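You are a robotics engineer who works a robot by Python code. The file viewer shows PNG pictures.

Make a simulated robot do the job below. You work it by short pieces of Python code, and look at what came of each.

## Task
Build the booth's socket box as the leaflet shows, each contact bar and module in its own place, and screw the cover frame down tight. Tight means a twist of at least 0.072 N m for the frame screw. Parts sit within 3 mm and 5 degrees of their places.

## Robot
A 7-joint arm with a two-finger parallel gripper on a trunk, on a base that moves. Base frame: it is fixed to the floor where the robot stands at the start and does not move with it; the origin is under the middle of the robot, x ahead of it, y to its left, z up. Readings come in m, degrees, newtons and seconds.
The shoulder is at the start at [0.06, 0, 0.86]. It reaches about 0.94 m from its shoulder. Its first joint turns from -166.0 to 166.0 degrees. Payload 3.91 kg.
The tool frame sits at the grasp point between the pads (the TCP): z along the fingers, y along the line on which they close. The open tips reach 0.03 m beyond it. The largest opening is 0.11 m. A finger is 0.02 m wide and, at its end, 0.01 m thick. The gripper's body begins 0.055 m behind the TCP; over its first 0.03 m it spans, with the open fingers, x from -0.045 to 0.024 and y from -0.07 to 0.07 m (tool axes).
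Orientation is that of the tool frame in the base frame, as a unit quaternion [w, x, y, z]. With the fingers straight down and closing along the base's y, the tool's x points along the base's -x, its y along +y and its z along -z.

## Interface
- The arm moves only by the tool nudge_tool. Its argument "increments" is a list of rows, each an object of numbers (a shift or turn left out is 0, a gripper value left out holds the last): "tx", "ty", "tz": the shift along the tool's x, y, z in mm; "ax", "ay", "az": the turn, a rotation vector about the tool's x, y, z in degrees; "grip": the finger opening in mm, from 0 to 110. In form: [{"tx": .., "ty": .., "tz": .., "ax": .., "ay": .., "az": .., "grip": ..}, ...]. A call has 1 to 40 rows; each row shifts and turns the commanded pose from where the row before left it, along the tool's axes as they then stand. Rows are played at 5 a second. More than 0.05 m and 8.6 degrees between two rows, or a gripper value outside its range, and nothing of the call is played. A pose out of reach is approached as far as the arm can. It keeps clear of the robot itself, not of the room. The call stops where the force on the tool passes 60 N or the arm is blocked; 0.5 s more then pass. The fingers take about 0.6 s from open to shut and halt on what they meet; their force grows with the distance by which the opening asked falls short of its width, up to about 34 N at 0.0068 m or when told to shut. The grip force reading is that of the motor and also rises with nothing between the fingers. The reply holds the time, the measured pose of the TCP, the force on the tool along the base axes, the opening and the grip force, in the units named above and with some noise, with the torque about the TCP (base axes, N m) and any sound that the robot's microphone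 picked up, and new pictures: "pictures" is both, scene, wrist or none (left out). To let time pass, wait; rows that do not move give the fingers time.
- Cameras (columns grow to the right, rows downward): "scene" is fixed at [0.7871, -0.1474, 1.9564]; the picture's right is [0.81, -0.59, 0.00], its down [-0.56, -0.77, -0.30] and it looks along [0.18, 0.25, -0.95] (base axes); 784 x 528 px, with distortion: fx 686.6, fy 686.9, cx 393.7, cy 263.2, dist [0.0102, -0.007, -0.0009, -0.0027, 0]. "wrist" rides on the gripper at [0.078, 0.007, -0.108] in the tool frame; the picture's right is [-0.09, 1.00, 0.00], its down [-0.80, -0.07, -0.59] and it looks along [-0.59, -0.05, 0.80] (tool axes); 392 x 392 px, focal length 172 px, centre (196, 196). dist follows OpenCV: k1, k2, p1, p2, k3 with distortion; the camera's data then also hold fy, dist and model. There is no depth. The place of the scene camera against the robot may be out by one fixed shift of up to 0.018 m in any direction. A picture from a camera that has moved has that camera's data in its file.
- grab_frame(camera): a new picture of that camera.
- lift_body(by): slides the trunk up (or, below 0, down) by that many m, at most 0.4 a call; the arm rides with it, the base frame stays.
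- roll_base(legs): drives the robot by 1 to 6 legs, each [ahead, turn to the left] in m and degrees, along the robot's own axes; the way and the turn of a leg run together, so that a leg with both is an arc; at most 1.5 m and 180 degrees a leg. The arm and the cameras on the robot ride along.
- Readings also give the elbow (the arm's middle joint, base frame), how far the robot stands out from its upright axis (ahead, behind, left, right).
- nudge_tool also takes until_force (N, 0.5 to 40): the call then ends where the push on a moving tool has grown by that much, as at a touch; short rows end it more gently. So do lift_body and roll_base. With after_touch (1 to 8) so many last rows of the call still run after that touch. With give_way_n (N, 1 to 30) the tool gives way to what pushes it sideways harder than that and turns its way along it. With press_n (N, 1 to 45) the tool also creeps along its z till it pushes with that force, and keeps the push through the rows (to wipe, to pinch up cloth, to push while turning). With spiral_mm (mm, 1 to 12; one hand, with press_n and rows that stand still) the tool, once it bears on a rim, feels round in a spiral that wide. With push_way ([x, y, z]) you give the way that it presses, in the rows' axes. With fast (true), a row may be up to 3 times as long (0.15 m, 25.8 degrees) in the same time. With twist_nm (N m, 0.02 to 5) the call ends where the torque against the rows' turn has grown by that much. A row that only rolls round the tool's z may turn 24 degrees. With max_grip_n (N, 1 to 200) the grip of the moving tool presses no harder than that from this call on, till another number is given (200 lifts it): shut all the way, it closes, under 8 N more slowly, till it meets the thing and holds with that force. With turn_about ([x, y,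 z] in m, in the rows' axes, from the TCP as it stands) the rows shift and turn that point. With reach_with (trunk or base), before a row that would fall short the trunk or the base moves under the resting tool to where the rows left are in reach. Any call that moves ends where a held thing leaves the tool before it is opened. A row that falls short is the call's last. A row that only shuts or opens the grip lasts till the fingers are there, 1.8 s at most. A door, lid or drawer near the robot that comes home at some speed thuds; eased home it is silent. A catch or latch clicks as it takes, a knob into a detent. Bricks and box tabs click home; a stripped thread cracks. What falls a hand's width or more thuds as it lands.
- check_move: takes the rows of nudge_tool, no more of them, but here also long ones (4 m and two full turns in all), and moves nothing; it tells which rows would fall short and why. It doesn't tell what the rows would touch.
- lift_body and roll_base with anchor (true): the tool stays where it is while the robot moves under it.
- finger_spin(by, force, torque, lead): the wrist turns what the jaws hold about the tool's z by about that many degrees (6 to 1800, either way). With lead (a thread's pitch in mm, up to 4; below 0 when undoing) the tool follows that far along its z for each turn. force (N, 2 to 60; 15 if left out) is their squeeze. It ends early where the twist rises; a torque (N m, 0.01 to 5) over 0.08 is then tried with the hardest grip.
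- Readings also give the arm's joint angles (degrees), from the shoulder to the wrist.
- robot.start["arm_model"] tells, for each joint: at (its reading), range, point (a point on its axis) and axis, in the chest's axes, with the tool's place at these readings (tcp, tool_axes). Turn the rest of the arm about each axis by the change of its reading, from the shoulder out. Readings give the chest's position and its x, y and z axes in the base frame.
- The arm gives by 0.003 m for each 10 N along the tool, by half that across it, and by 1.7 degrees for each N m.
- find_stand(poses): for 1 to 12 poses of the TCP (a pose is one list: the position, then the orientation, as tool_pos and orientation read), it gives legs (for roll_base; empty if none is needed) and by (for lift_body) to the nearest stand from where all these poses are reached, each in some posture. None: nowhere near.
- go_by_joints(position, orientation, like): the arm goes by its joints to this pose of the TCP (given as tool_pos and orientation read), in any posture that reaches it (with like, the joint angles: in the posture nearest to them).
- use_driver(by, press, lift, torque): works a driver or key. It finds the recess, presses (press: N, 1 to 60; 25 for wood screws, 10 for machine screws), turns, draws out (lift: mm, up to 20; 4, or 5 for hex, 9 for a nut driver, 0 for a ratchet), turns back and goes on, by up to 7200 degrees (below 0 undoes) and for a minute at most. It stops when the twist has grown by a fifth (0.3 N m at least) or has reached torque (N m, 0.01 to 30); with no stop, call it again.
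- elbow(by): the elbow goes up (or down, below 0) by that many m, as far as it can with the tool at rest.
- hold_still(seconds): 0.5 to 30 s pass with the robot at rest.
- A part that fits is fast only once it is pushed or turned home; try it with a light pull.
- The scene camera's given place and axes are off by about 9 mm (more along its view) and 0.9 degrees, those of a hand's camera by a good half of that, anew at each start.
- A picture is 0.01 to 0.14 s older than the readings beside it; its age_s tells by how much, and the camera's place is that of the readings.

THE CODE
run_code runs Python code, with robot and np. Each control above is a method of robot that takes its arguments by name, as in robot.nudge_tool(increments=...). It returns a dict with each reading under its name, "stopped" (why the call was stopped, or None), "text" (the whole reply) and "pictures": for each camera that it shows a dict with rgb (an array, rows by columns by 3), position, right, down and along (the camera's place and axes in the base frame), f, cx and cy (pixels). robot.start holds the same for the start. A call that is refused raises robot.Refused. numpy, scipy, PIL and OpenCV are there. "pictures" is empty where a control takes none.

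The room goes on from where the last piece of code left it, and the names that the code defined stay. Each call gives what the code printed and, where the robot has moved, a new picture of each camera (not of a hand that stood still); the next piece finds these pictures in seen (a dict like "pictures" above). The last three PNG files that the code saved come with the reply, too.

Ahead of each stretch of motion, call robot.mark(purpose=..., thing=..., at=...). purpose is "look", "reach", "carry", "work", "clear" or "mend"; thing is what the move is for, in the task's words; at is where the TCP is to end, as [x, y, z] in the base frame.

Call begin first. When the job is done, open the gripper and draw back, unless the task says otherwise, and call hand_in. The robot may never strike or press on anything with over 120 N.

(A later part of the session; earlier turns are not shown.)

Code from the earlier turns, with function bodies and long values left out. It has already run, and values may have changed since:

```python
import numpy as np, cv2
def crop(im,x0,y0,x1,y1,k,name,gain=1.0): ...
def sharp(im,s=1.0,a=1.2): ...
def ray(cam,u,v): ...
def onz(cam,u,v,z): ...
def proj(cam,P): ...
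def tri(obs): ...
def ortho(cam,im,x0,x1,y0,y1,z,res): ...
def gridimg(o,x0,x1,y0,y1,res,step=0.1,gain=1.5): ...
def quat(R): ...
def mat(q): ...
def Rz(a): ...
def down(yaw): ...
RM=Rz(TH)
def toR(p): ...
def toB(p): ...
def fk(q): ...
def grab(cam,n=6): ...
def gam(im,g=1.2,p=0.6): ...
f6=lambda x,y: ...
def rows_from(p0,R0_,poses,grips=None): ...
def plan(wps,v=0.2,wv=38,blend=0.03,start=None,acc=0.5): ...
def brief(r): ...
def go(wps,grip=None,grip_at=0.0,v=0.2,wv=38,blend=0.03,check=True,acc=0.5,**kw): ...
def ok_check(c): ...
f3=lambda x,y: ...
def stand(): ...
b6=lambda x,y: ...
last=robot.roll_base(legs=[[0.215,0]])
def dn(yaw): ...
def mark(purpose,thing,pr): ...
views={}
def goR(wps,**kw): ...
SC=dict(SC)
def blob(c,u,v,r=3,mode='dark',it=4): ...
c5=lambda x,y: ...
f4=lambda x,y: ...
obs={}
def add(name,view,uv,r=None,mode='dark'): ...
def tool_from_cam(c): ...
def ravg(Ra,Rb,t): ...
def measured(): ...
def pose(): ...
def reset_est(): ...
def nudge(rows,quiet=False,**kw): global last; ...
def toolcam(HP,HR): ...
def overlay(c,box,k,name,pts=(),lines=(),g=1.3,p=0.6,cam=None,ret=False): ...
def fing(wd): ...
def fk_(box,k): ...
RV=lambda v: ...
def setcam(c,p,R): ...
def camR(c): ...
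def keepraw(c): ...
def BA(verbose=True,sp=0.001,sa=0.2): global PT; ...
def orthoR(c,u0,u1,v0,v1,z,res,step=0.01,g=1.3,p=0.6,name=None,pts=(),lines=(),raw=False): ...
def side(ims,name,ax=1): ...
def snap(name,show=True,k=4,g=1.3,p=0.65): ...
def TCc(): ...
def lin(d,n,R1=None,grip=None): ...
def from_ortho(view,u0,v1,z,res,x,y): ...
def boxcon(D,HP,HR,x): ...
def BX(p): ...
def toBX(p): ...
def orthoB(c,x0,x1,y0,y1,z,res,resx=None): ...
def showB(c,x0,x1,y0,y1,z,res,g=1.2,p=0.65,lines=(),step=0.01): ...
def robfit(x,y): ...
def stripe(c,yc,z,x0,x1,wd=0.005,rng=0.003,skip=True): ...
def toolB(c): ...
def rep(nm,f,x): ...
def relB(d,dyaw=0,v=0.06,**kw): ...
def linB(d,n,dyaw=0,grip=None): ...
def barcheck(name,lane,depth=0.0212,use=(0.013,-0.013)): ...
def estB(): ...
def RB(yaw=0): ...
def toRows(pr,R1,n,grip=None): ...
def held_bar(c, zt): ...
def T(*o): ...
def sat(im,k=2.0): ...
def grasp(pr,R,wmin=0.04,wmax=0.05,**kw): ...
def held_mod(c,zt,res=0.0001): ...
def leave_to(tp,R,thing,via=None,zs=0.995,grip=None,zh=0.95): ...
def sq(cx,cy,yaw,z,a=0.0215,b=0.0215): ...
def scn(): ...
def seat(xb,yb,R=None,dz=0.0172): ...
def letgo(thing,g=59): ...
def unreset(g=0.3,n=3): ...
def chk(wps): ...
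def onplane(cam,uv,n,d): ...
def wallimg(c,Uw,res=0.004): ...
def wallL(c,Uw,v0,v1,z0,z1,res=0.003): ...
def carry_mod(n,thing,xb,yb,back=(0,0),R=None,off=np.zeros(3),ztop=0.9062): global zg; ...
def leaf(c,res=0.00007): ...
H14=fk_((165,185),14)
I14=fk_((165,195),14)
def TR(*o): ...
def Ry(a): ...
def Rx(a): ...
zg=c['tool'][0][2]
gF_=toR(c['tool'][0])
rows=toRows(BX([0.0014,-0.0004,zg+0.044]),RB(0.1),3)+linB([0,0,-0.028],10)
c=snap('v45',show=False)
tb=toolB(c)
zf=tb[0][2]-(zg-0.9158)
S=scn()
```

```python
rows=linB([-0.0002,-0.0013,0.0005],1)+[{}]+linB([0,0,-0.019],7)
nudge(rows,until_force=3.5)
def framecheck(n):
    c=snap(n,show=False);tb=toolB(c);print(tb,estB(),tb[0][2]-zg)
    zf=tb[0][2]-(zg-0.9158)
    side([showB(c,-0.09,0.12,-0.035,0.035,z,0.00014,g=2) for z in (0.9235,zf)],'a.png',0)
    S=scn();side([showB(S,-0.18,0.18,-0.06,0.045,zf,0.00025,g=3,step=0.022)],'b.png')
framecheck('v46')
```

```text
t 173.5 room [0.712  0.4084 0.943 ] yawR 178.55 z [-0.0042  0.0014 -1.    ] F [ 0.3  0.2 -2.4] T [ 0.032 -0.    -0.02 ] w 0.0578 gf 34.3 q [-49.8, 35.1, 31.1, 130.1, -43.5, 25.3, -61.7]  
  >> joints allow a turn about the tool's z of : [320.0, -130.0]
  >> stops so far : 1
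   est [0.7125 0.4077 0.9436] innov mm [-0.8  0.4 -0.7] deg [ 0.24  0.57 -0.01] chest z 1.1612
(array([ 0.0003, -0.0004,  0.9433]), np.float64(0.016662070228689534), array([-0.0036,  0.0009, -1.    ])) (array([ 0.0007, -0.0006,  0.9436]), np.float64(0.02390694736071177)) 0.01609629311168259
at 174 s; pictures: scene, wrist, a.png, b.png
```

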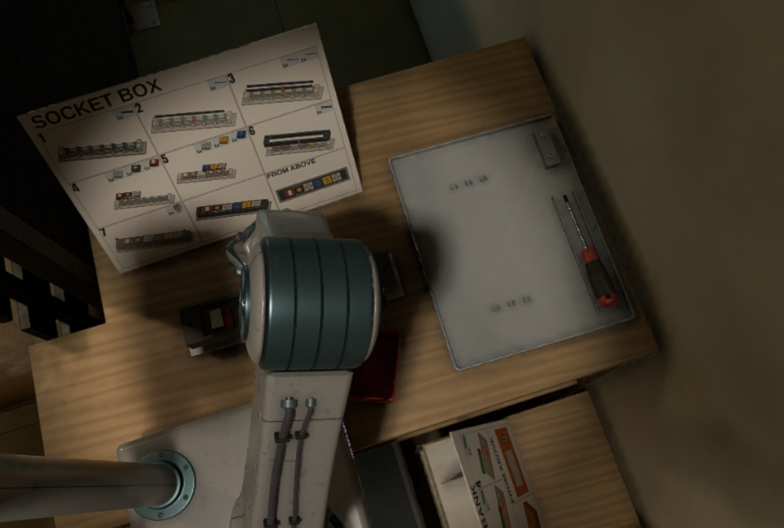

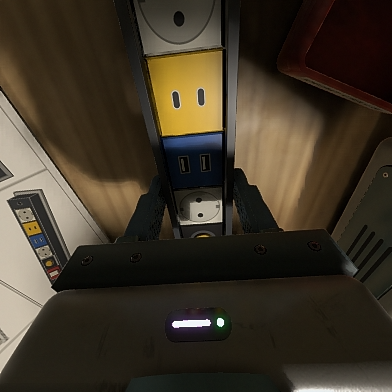

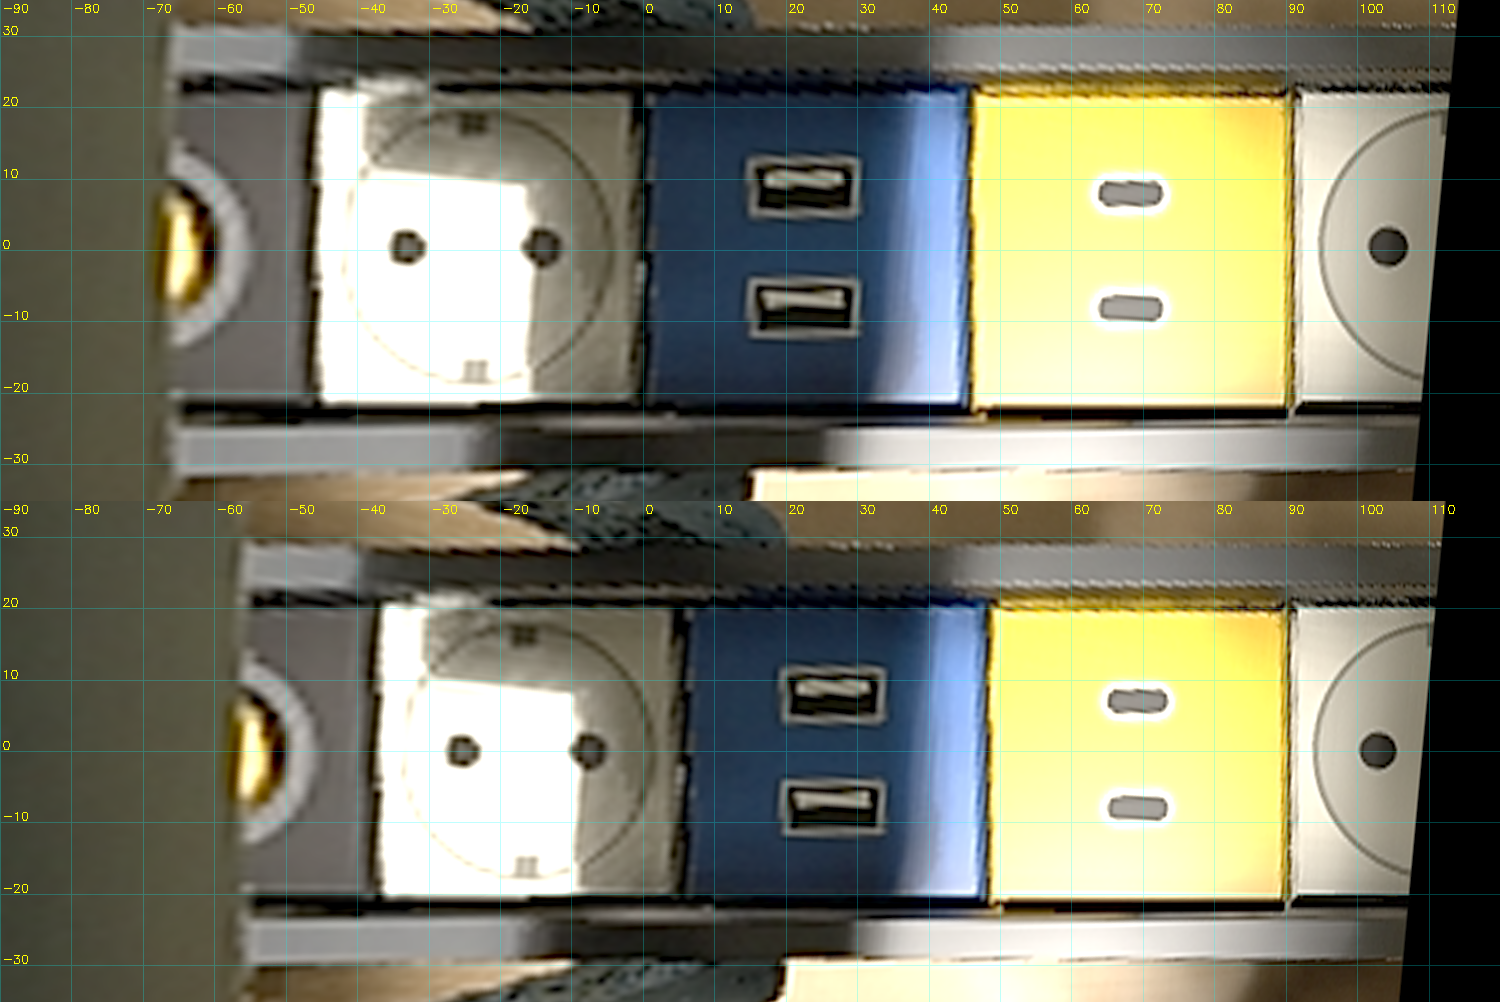

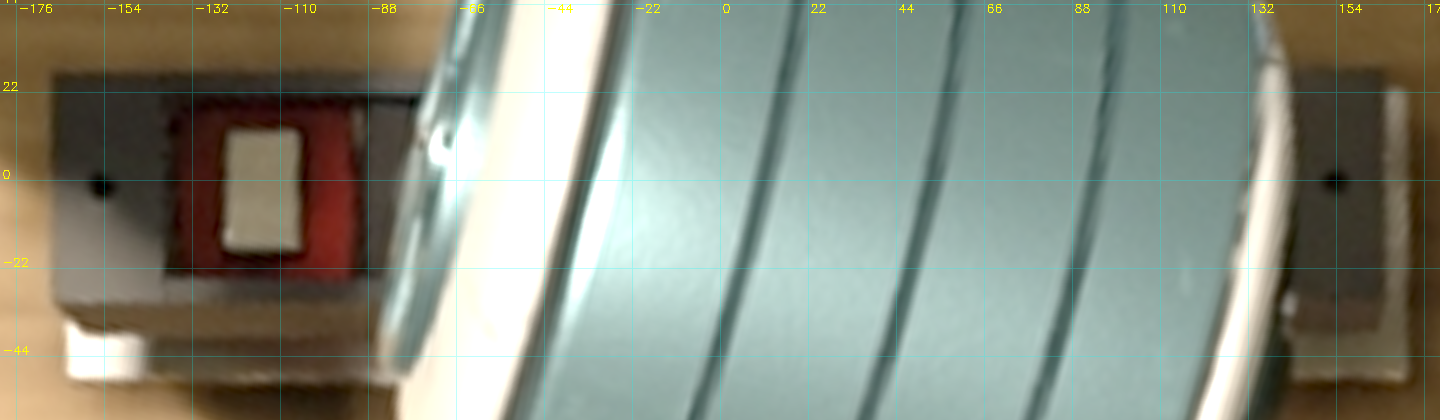

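```python
mark('work','cover frame',BX([0.001,0,zg+0.006]))
nudge(linB([0.0005,0.0003,-0.004],2)+linB([0,0,-0.012],6),until_force=8)
framecheck('v47')
```

```text
t 175.8 room [0.7127 0.4068 0.9327] yawR 178.55 z [-0.0023  0.0017 -1.    ] F [-0.1  0.6 -2. ] T [-0.035 -0.085 -0.01 ] w 0.0578 gf 34.2 q [-51.5, 36.3, 29.1, 130.1, -45.2, 23.8, -60.1] STOP stopped in row 8: the force on the tool changed by as much as was asked; the commanded pose now lies on the row's line, as far along as the tool got
  >> joints allow a turn about the tool's z of : [320.0, -130.0]
  >> stops so far : 1
  >> stopped in row 8 : the force on the tool changed by as much as was asked; the commanded pose now lies on the row's line, as far along as the tool got
   est [0.7125 0.4068 0.9329] innov mm [-0.5 -1.1  5.3] deg [ 0.1   0.17 -0.02] chest z 1.1611
(array([ 0.0007, -0.0015,  0.9329]), np.float64(0.0036485985853068935), array([-0.0017,  0.0005, -1.    ])) (array([ 0.0007, -0.0015,  0.9329]), np.float64(0.003648598585313073)) 0.005715150970415639
at 176 s; pictures: scene, wrist, a.png, b.png
```

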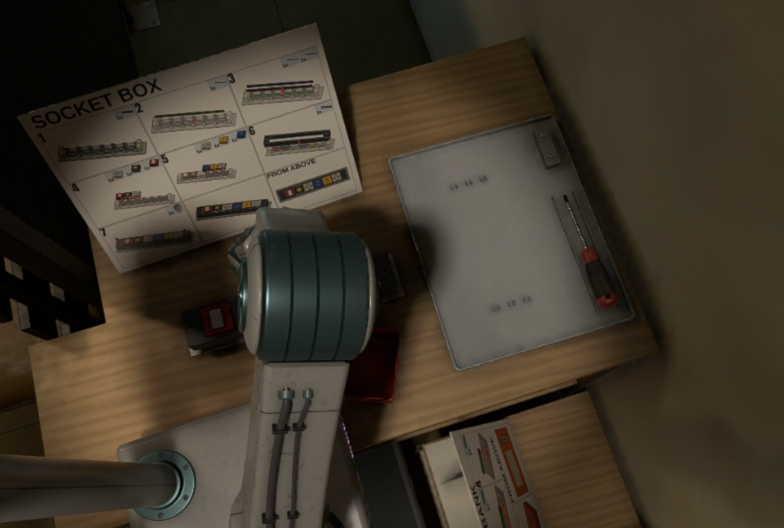

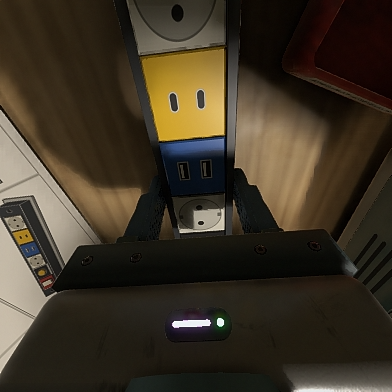

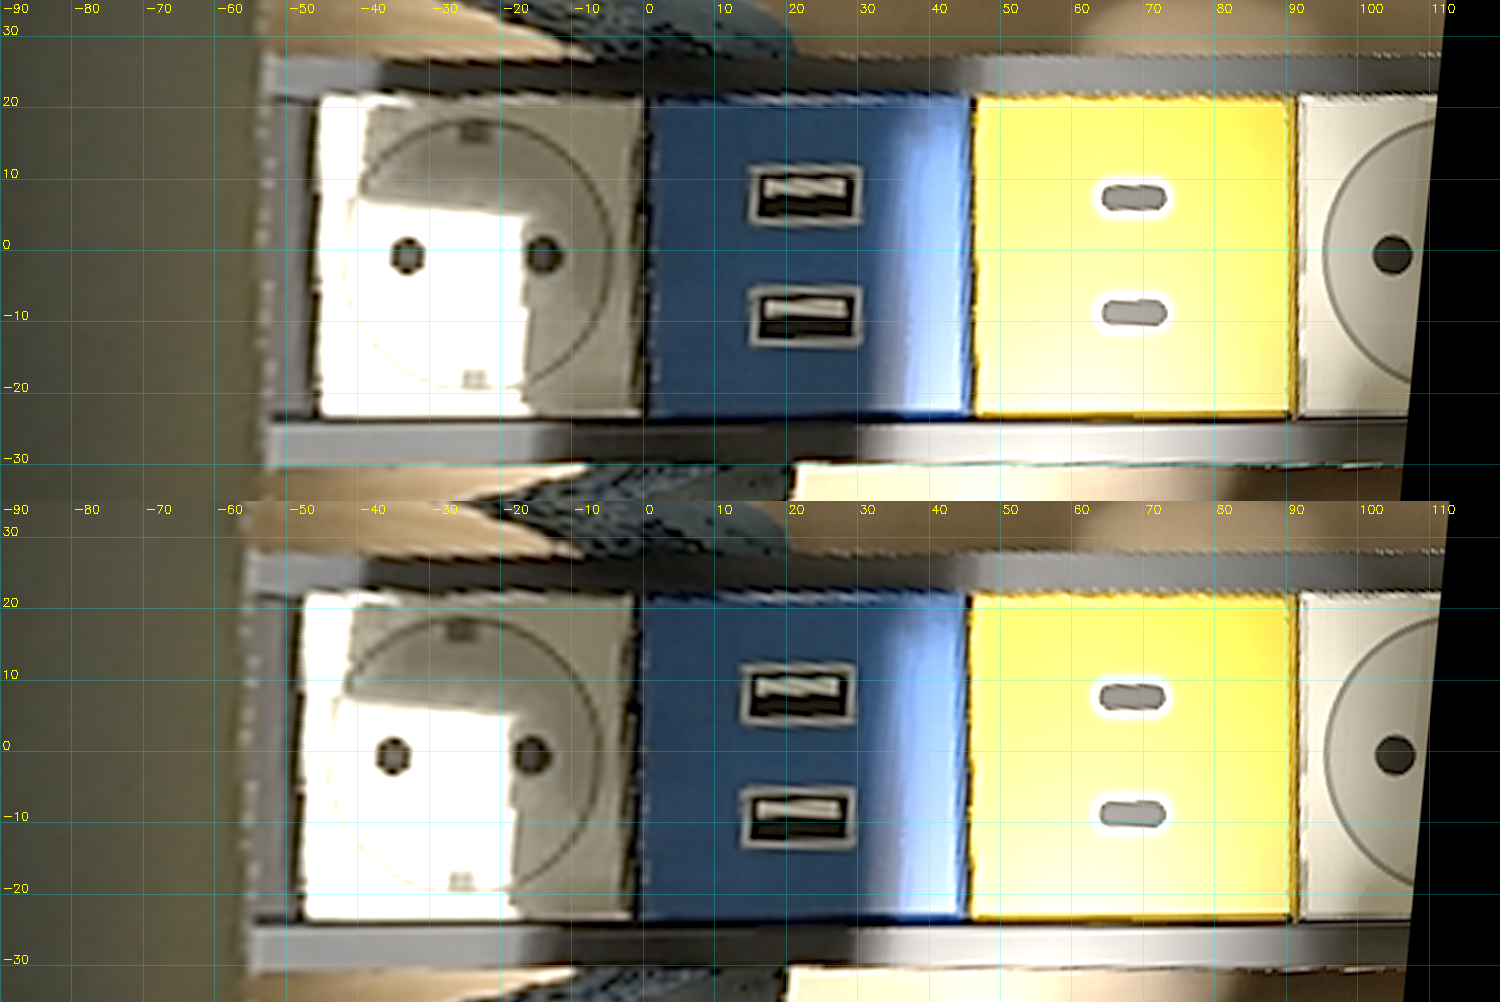

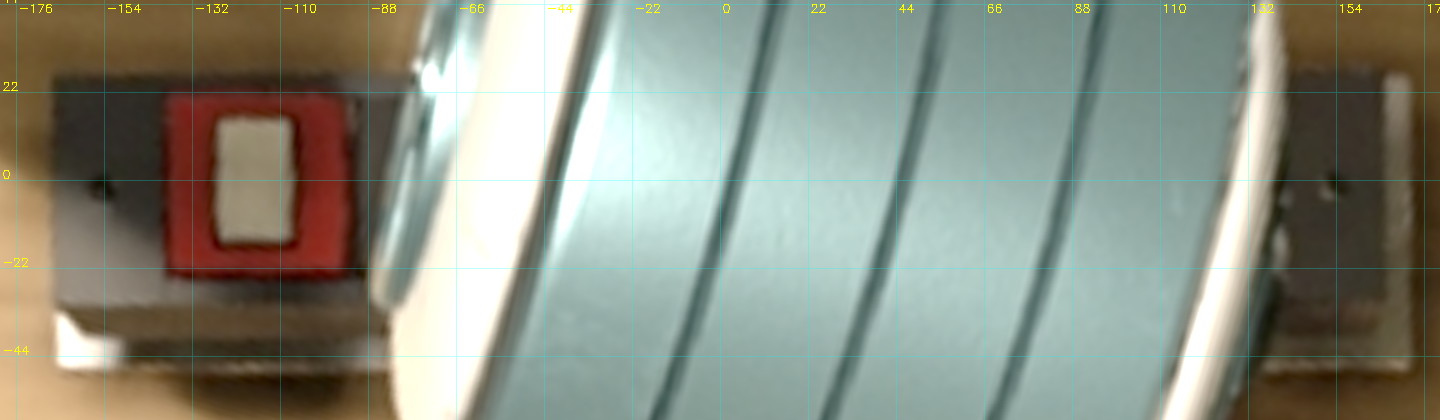

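```python
nudge(linB([0.0006,0.0006,0.0],1)+[{}])
framecheck('v48')
```

```text
t 176.5 room [0.7129 0.4071 0.9326] yawR 178.55 z [-0.0023  0.0017 -1.    ] F [-2.4 -1.9  7. ] T [-0.231  0.356  0.18 ] w 0.0578 gf 34.0 q [-51.5, 36.4, 29.1, 130.0, -45.3, 23.8, -60.1]  
  >> joints allow a turn about the tool's z of : [320.0, -130.0]
  >> stops so far : 1
   est [0.713  0.4073 0.9328] innov mm [-0.4 -0.3 -0.1] deg [-0.01 -0.02  0.02] chest z 1.1613
(array([ 0.001 , -0.0012,  0.9328]), np.float64(0.022999928363035608), array([-0.0012,  0.0004, -1.    ])) (array([ 0.0012, -0.001 ,  0.9328]), np.float64(0.013323864031618364)) 0.005582101882160351
at 177 s; pictures: scene, wrist, a.png, b.png
```

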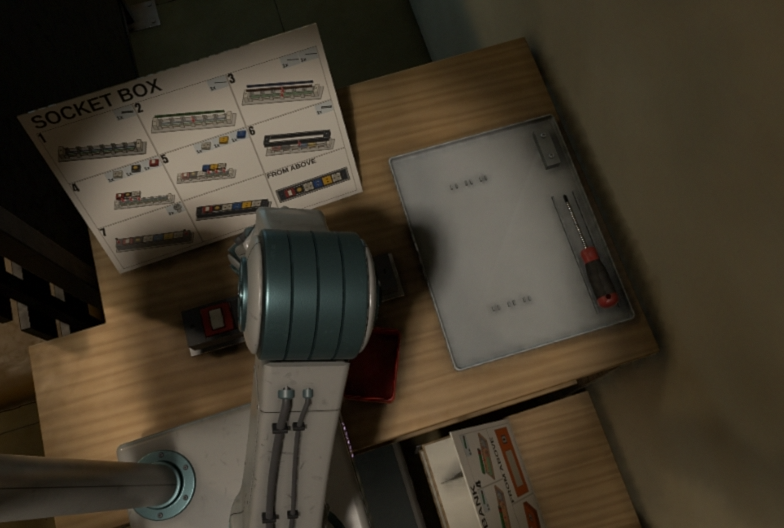

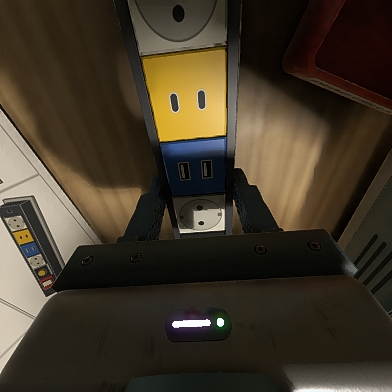

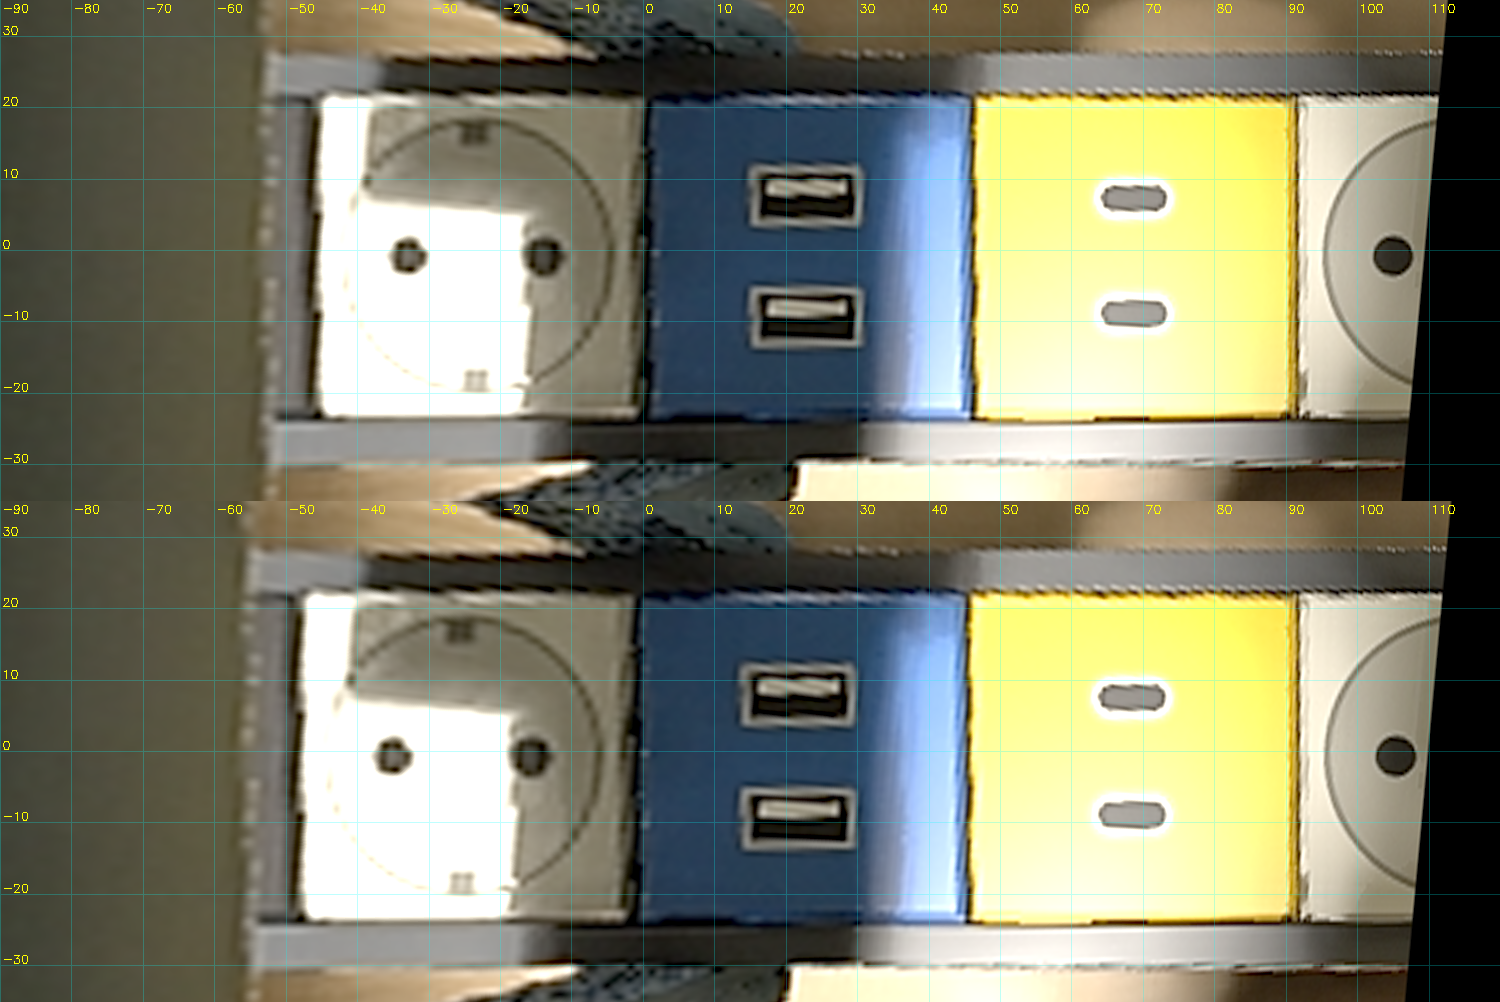

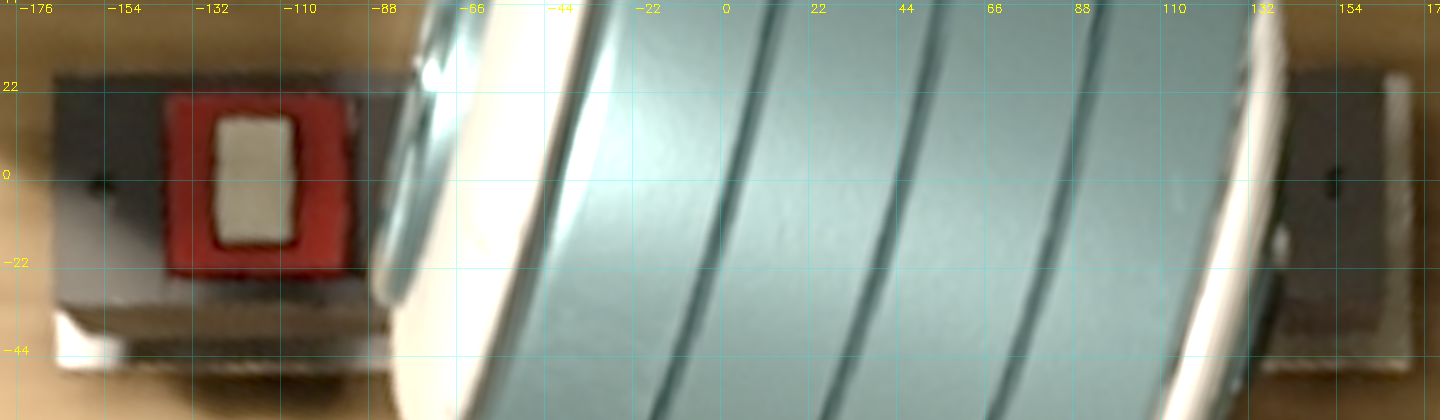

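```python
def hull(pr,R):
    Rr=RM.T@R;pts=np.array([[x,y,z] for x in(-0.045,0.024) for y in(-0.054,0.054) for z in(-0.055,-0.13)])
    w_=np.array(pr)+Rr@[0,0,-0.205];sh=toR(last['chest position'])+[0.06,0,0]
    return 'Umax %.4f wristdist %.4f'%((np.array(pr)+pts@Rr.T)[:,0].max(),np.linalg.norm(w_-sh))
def tcp_for(pt,R,tp): return np.array(pt,float)-RM.T@R@np.array(tp,float)
s2=np.array([1.1969,0.5171,0.8985]);Rs2=dn(15)@Ry(-6.5);tp2=[0.002,0,0.0295]
g2=tcp_for(s2,Rs2,tp2);print(g2,hull(g2,Rs2))
p_=toR(pose()[0]);R_=pose()[1]
wps=[([p_[0],p_[1],0.995],R_),([g2[0]-0.03,g2[1]-0.012,0.985],Rs2),([g2[0],g2[1],0.96],Rs2),(g2+[0,0,0.014],Rs2)]
print(chk(wps))
assert 'every' in chk(wps)
letgo('cover frame',74)
mark('reach','frame screw',g2)
goR(wps,v=0.2,blend=0.03,grip=20,grip_at=0.3,acc=0.35)
c=snap('v49',show=False)
overlay(c,(120,130,280,235),9,'a.png',pts=[toB([1.1969,0.5171,0.901]),toB([1.198,0.557,0.901])],g=1.8)
S=scn();side([showB(S,-0.18,0.18,-0.045,0.045,0.9215,0.00025,g=2,step=0.022)],'b.png')
```

```text
[1.1956 0.5167 0.928 ] Umax 1.2467 wristdist 0.7216
every row is in reach
t 183.3 room [1.1971 0.5178 0.9422] yawR 15.01 z [ 0.1122  0.0291 -0.9933] F [0.9 0.3 0.1] T [-0.003  0.041  0.03 ] w 0.0194 gf 0.0 q [-41.1, 75.8, -2.1, 32.3, -0.9, 66.0, 26.0]  
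  >> joints allow a turn about the tool's z of : [150.0, -210.0]
  >> stops so far : 1
   est [1.196  0.5168 0.9421] innov mm [1.5 0.2 0.1] deg [-0.07 -0.09  0.05] chest z 1.1613
at 183 s; pictures: scene, wrist, a.png, b.png
```

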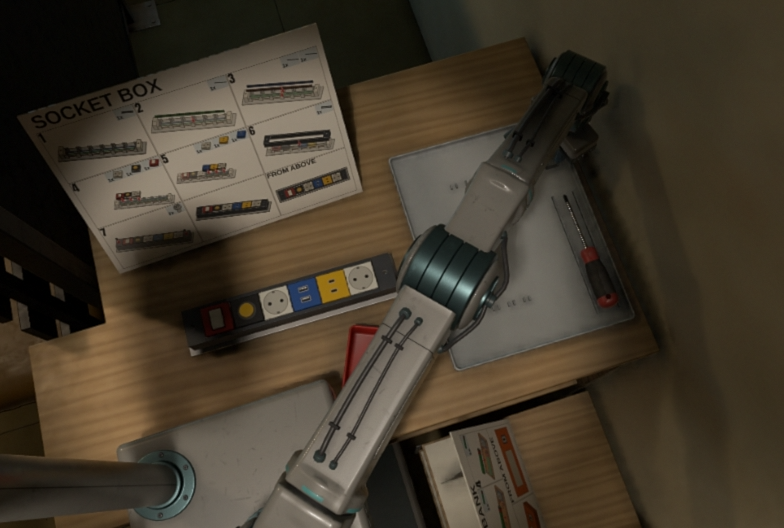

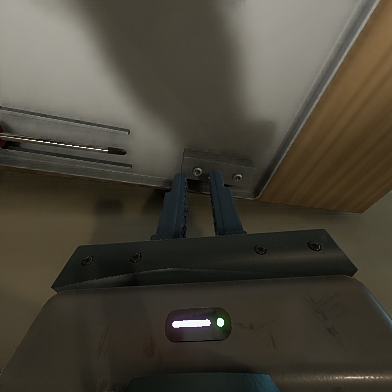

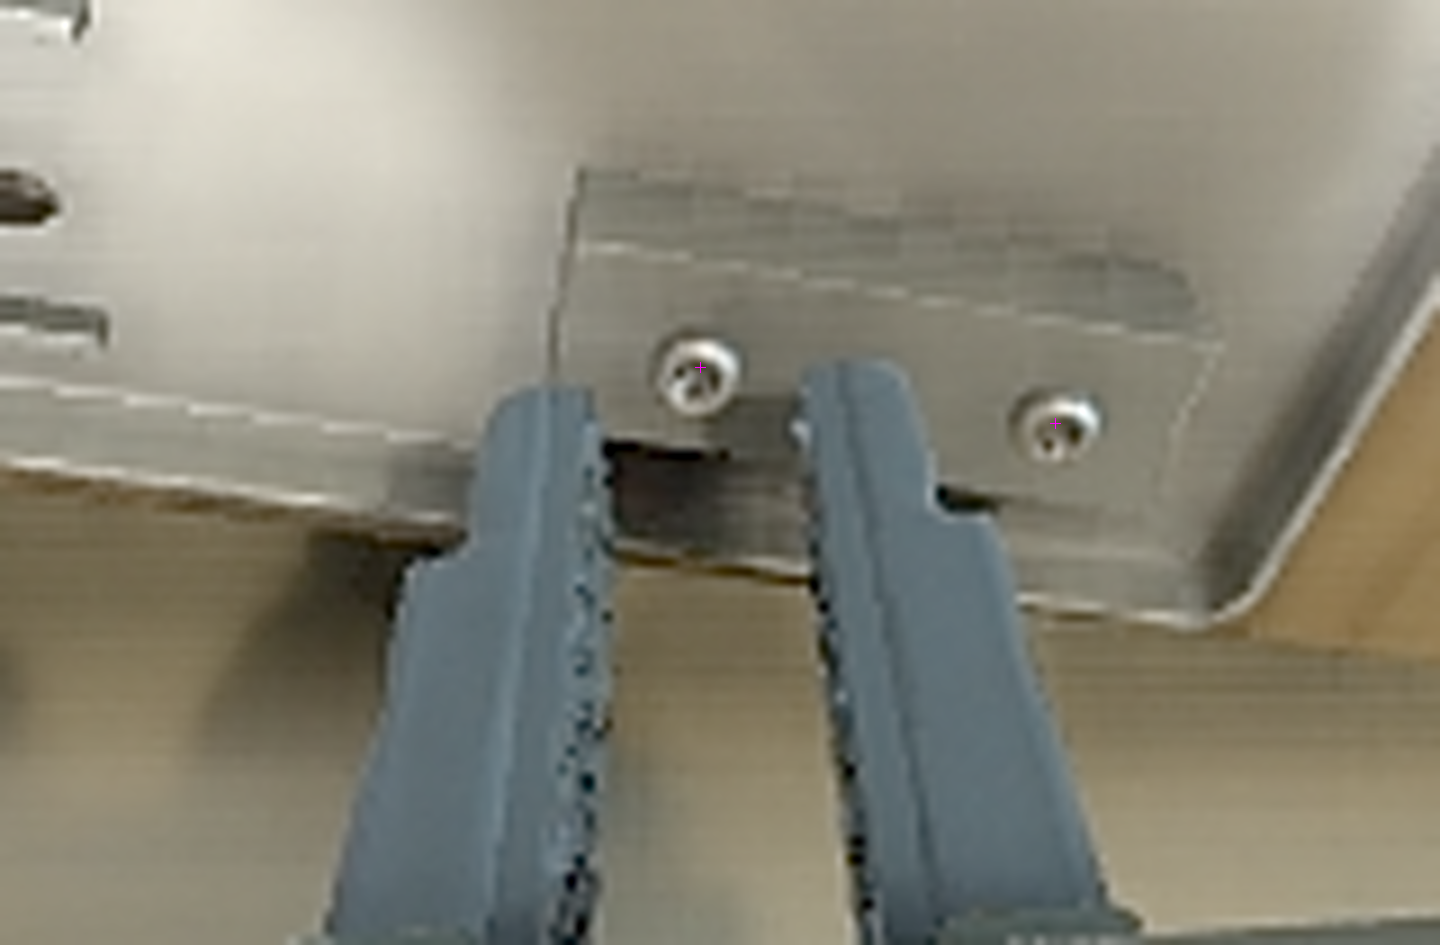

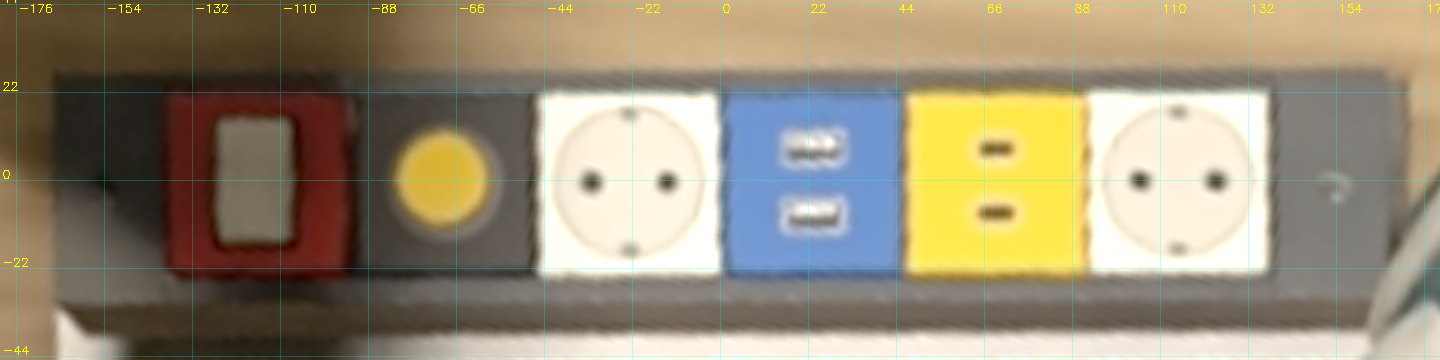

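```python
J9=fk_((120,130),9);K12=fk_((90,150),12)
print('s2',TR(('v49',J9(692,383)),('v40',K12(496,490)),('v32',H14(525,250)),('v33',I14(526,312))))
print('s1',TR(('v49',J9(1052,437)),('v32',H14(598,592)),('sc',obs['s1']['sc'])))
print('holder corner',TR(('v49',J9(575,243)),('v40',K12(465,255)),('v39',f4(550,622))),TR(('v49',J9(583,172)),('v40',K12(515,135)),('v39',f4(564,590))))
sv=toR(onz(views['v49'],*J9(692,383),0.902));print(sv)
g2=tcp_for([sv[0],sv[1],0.899],Rs2,tp2);print(g2)
nudge(toRows(g2+[0,0,0.005],Rs2,3,grip=14)+lin([0,0,-0.009],9),until_force=2.5)
c=snap('v50',show=False);pp,R=c['tool']
overlay(c,(165,155,235,215),16,'a.png',pts=[pp+R@np.array([x,0,0.027]) for x in(0.005,0,-0.005)],g=1.8)
```

```text
s2 (array([1.197 , 0.5161, 0.903 ]), [0.0006, 0.001, 0.0009, 0.0007])
s1 (array([1.1977, 0.556 , 0.9031]), [0.0007, 0.0006, 0.0003])
holder corner (array([1.1836, 0.5023, 0.9011]), [0.0006, 0.0003, 0.0007]) (array([1.185 , 0.5026, 0.8837]), [0.0006, 0.0004, 0.001])
[1.1984 0.5165 0.902 ]
[1.1971 0.5161 0.9285]
t 185.7 room [1.1973 0.5173 0.9303] yawR 15.01 z [ 0.1122  0.0291 -0.9933] F [ 0.1 -0.8  0.4] T [-0.003  0.01   0.   ] w 0.0136 gf 0.1 q [-41.2, 76.8, -2.1, 31.9, -0.9, 65.4, 26.1] STOP stopped in row 9: the force on the tool changed by as much as was asked; the commanded pose now lies on the row's line, as far along as the tool got
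  >> joints allow a turn about the tool's z of : [150.0, -210.0]
  >> stops so far : 1
  >> stopped in row 9 : the force on the tool changed by as much as was asked; the commanded pose now lies on the row's line, as far along as the tool got
   est [1.1971 0.5175 0.9302] innov mm [-0.   1.3  5.7] deg [-0.04 -0.09  0.03] chest z 1.1612
at 186 s; pictures: scene, wrist, a.png
```

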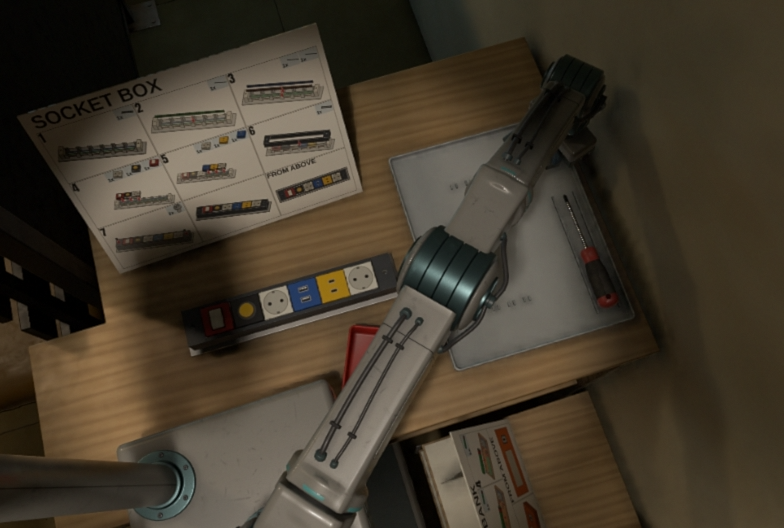

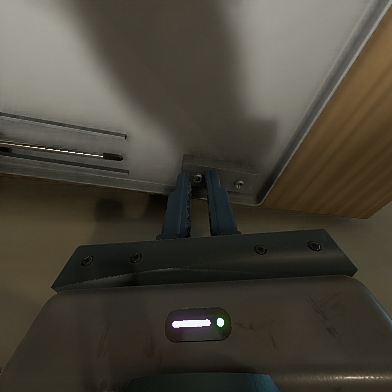

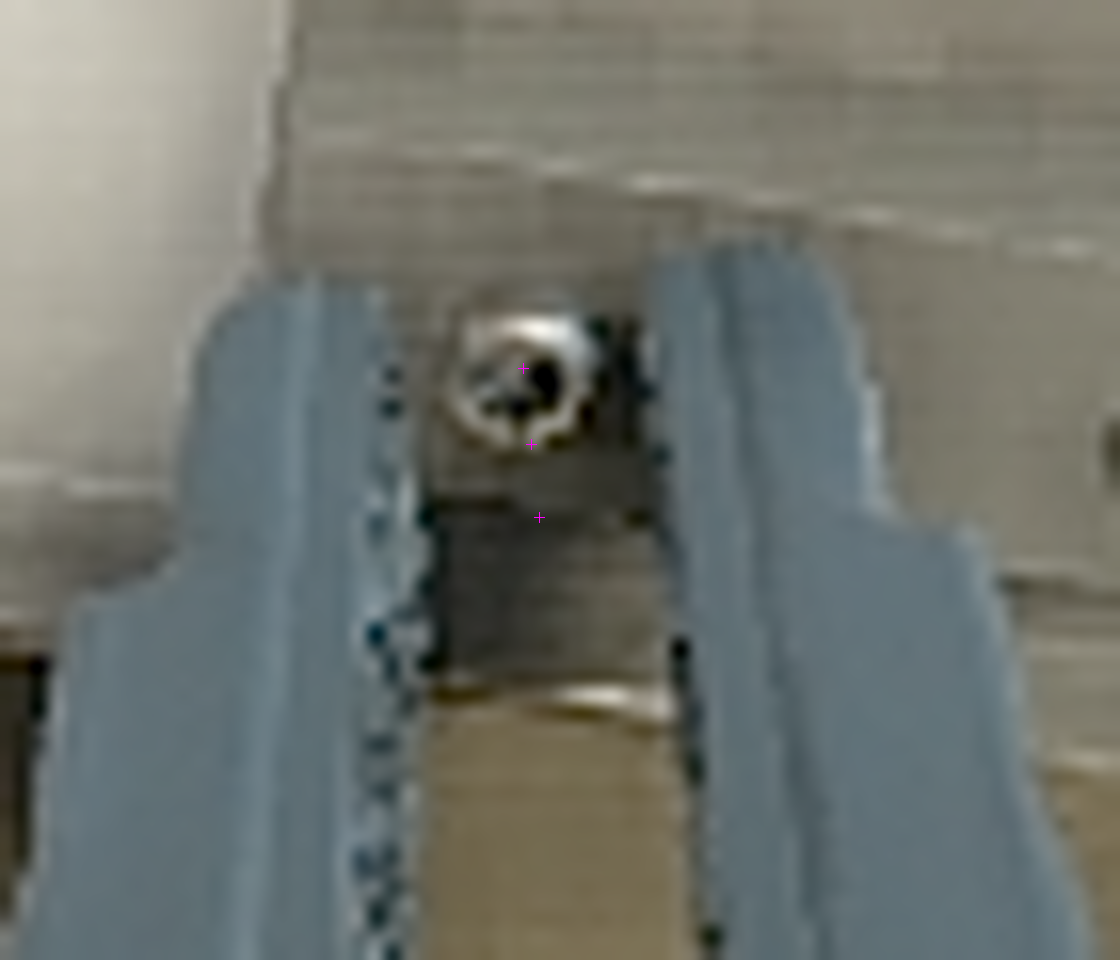

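```python
nudge([dict(ty=-0.3,tz=-0.2,grip=0),{},{},{}])
def headview(n,name='a.png'):
    c=snap(n,show=False);pp,R=c['tool']
    overlay(c,(165,140,235,210),14,name,pts=[pp+R@np.array([x,0,0.027]) for x in(0.01,0,-0.01)],g=1.8);return c
c=headview('v51')
```

```text
t 186.8 room [1.1972 0.5161 0.9304] yawR 15.01 z [ 0.1108  0.0266 -0.9935] F [0.1 0.3 0.2] T [-0.025 -0.019  0.01 ] w 0.0078 gf 34.3 q [-41.1, 76.7, -2.1, 32.0, -0.9, 65.4, 26.0]  
  >> mean force : [-0.18, -0.11, 0.55]
  >> joints allow a turn about the tool's z of : [150.0, -210.0]
  >> stops so far : 1
   est [1.1973 0.5167 0.9306] innov mm [ 0.4 -0.9  0.4] deg [-0.11  0.04  0.  ] chest z 1.1613
at 187 s; pictures: scene, wrist, a.png
```

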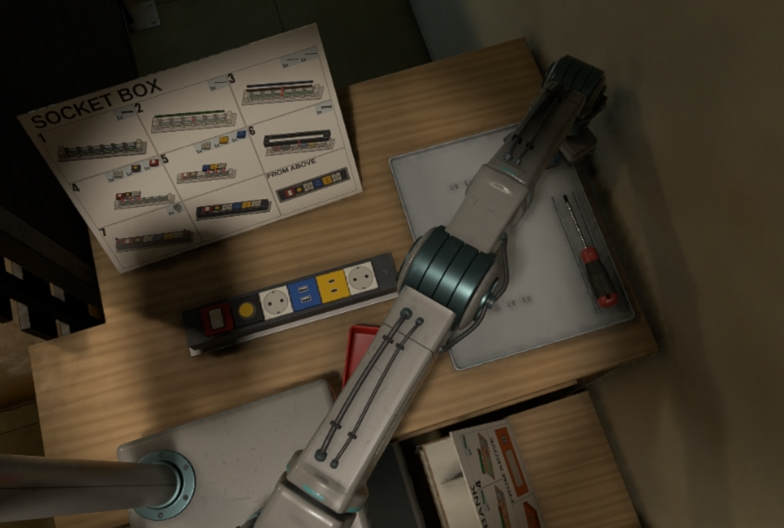

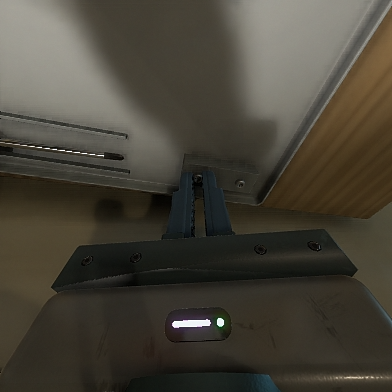

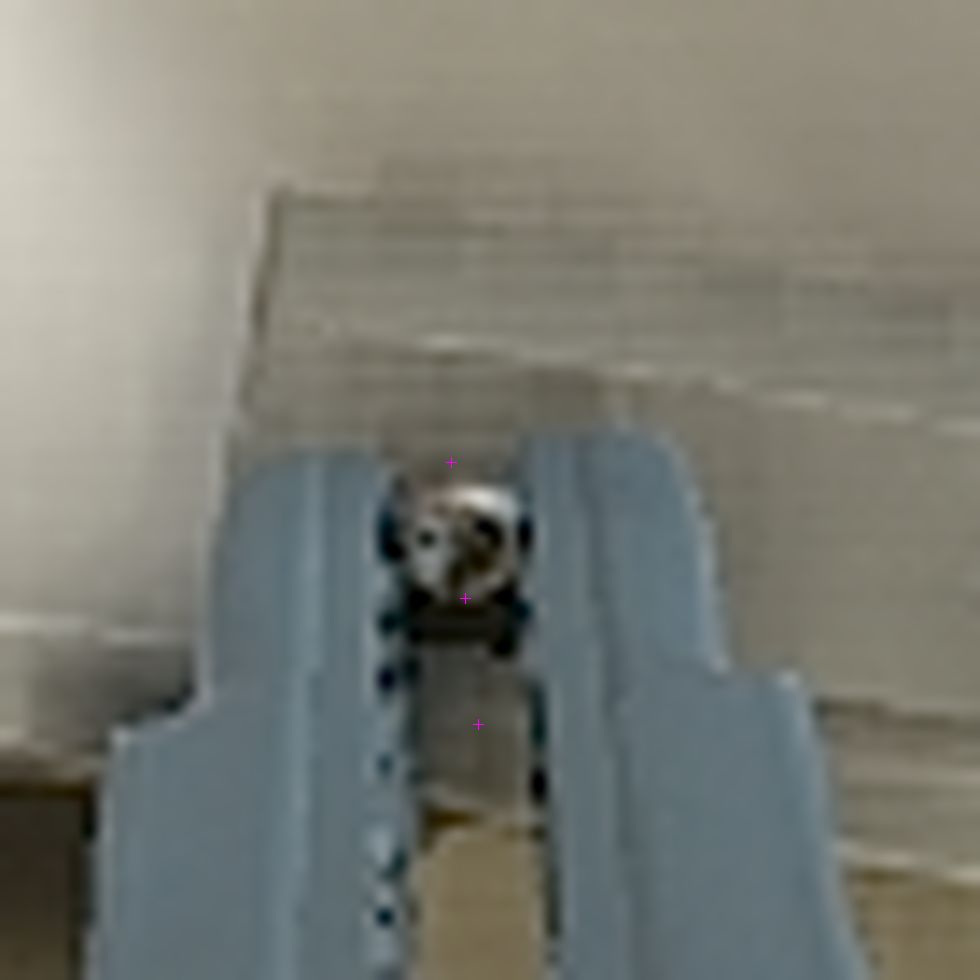

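```python
HR_=BX([0.1539,-0.0006,0.9215]);HL_=BX([-0.1539,-0.0012,0.9215]);print(HR_,HL_)
mark('carry','frame screw',HL_+[0,0,0.04])
nudge(lin([0,0,0.012],4)+lin([0,0,0.018],3))
c=headview('v52')
```

```text
[0.8657 0.4037 0.9215] [0.5579 0.411  0.9215]
t 188.6 room [1.1986 0.5161 0.961 ] yawR 15.01 z [ 0.1108  0.0266 -0.9935] F [ 0.2 -1.   0.3] T [ 0.019  0.006 -0.01 ] w 0.0078 gf 33.6 q [-41.1, 73.9, -2.1, 32.8, -0.9, 67.4, 25.9]  
  >> joints allow a turn about the tool's z of : [150.0, -210.0]
  >> stops so far : 1
   est [1.1975 0.5165 0.9609] innov mm [ 0.6 -0.7  0.8] deg [-0.06  0.02 -0.01] chest z 1.1613
at 189 s; pictures: scene, wrist, a.png
```

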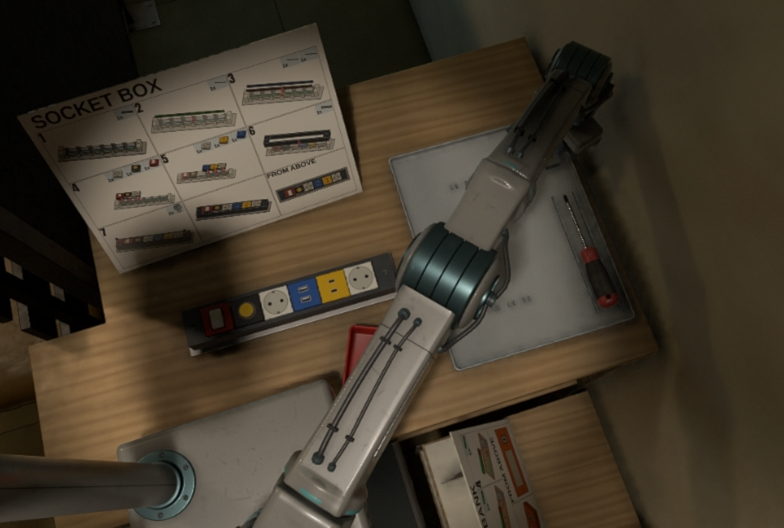

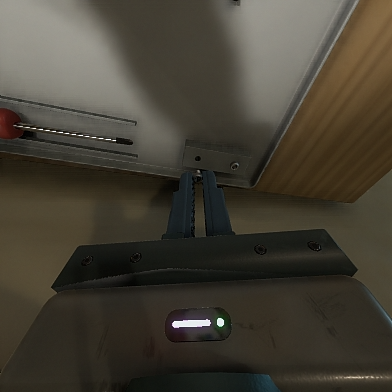

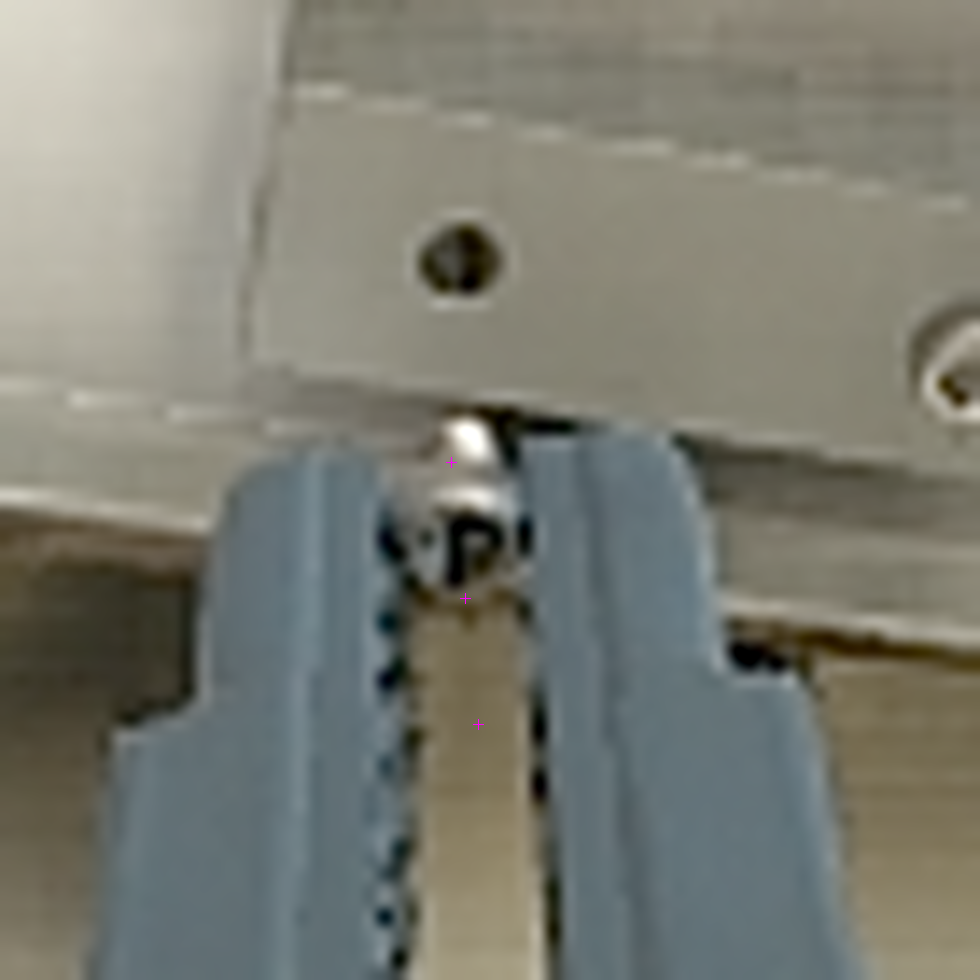

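```python
L14=fk_((165,140),14);tc=TCc()
ax2=Rs2.T@np.array([0,0,-1.])   # screw axis in the tool
hd=onplane(tc,L14(464,543),[0,0,1],0.0271);print('head top',hd,ax2)
for Ln in(8,10,12,14):
    tipc=hd+ax2*(0.003+Ln/1000);print(Ln,tipc,(proj(tc,tipc+[0.002,0,0])-[165,140]+.5)*14-.5)
tip2=hd+ax2*0.013
def Rscrew(yaw,tilt): return dn(yaw)@Ry(-tilt)
def chk_long(wps):
    p0,Ra=pose();out=[];pp,RR=p0,Ra
    for p,R in wps: out.append((toB(p),R))
    return robot.check_move(increments=rows_from(p0,Ra,out))['text']
for H in(HL_,HR_):
  for y0 in(180,90):
    wps=[(tcp_for(H+[0,0,0.03],Rscrew(y0,6.5),tip2),Rscrew(y0,6.5))]+[(tcp_for(H,Rscrew(y,6.5),tip2),Rscrew(y,6.5)) for y in range(y0,-100,-15)]
    print(H,y0,chk_long(wps))
```

```text
head top [0.0041 0.0003 0.0271] [0.1132 0.     0.9936]
8 [0.0053 0.0003 0.038 ] [457.1106 417.5532]
10 [0.0055 0.0003 0.04  ] [456.4083 400.7438]
12 [0.0058 0.0003 0.042 ] [455.7186 384.2363]
14 [0.006  0.0003 0.044 ] [455.0412 368.0228]
[0.5579 0.411  0.9215] 180 would fall short: row 20 (row 20: the arm would meet the robot's body; short by 0.0 m and 8.0 degrees; another posture of the arm reaches the last pose; with reach_with the robot looks for a place from which the rows are in reach)
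[0.5579 0.411  0.9215] 90 would fall short: row 14 (row 14: the arm would meet the robot's body; short by 0.0 m and 8.0 degrees; another posture of the arm reaches the last pose; with reach_with the robot looks for a place from which the rows are in reach)
[0.8657 0.4037 0.9215] 180 every row is in reach
[0.8657 0.4037 0.9215] 90 every row is in reach
at 189 s; pictures: scene, wrist
```

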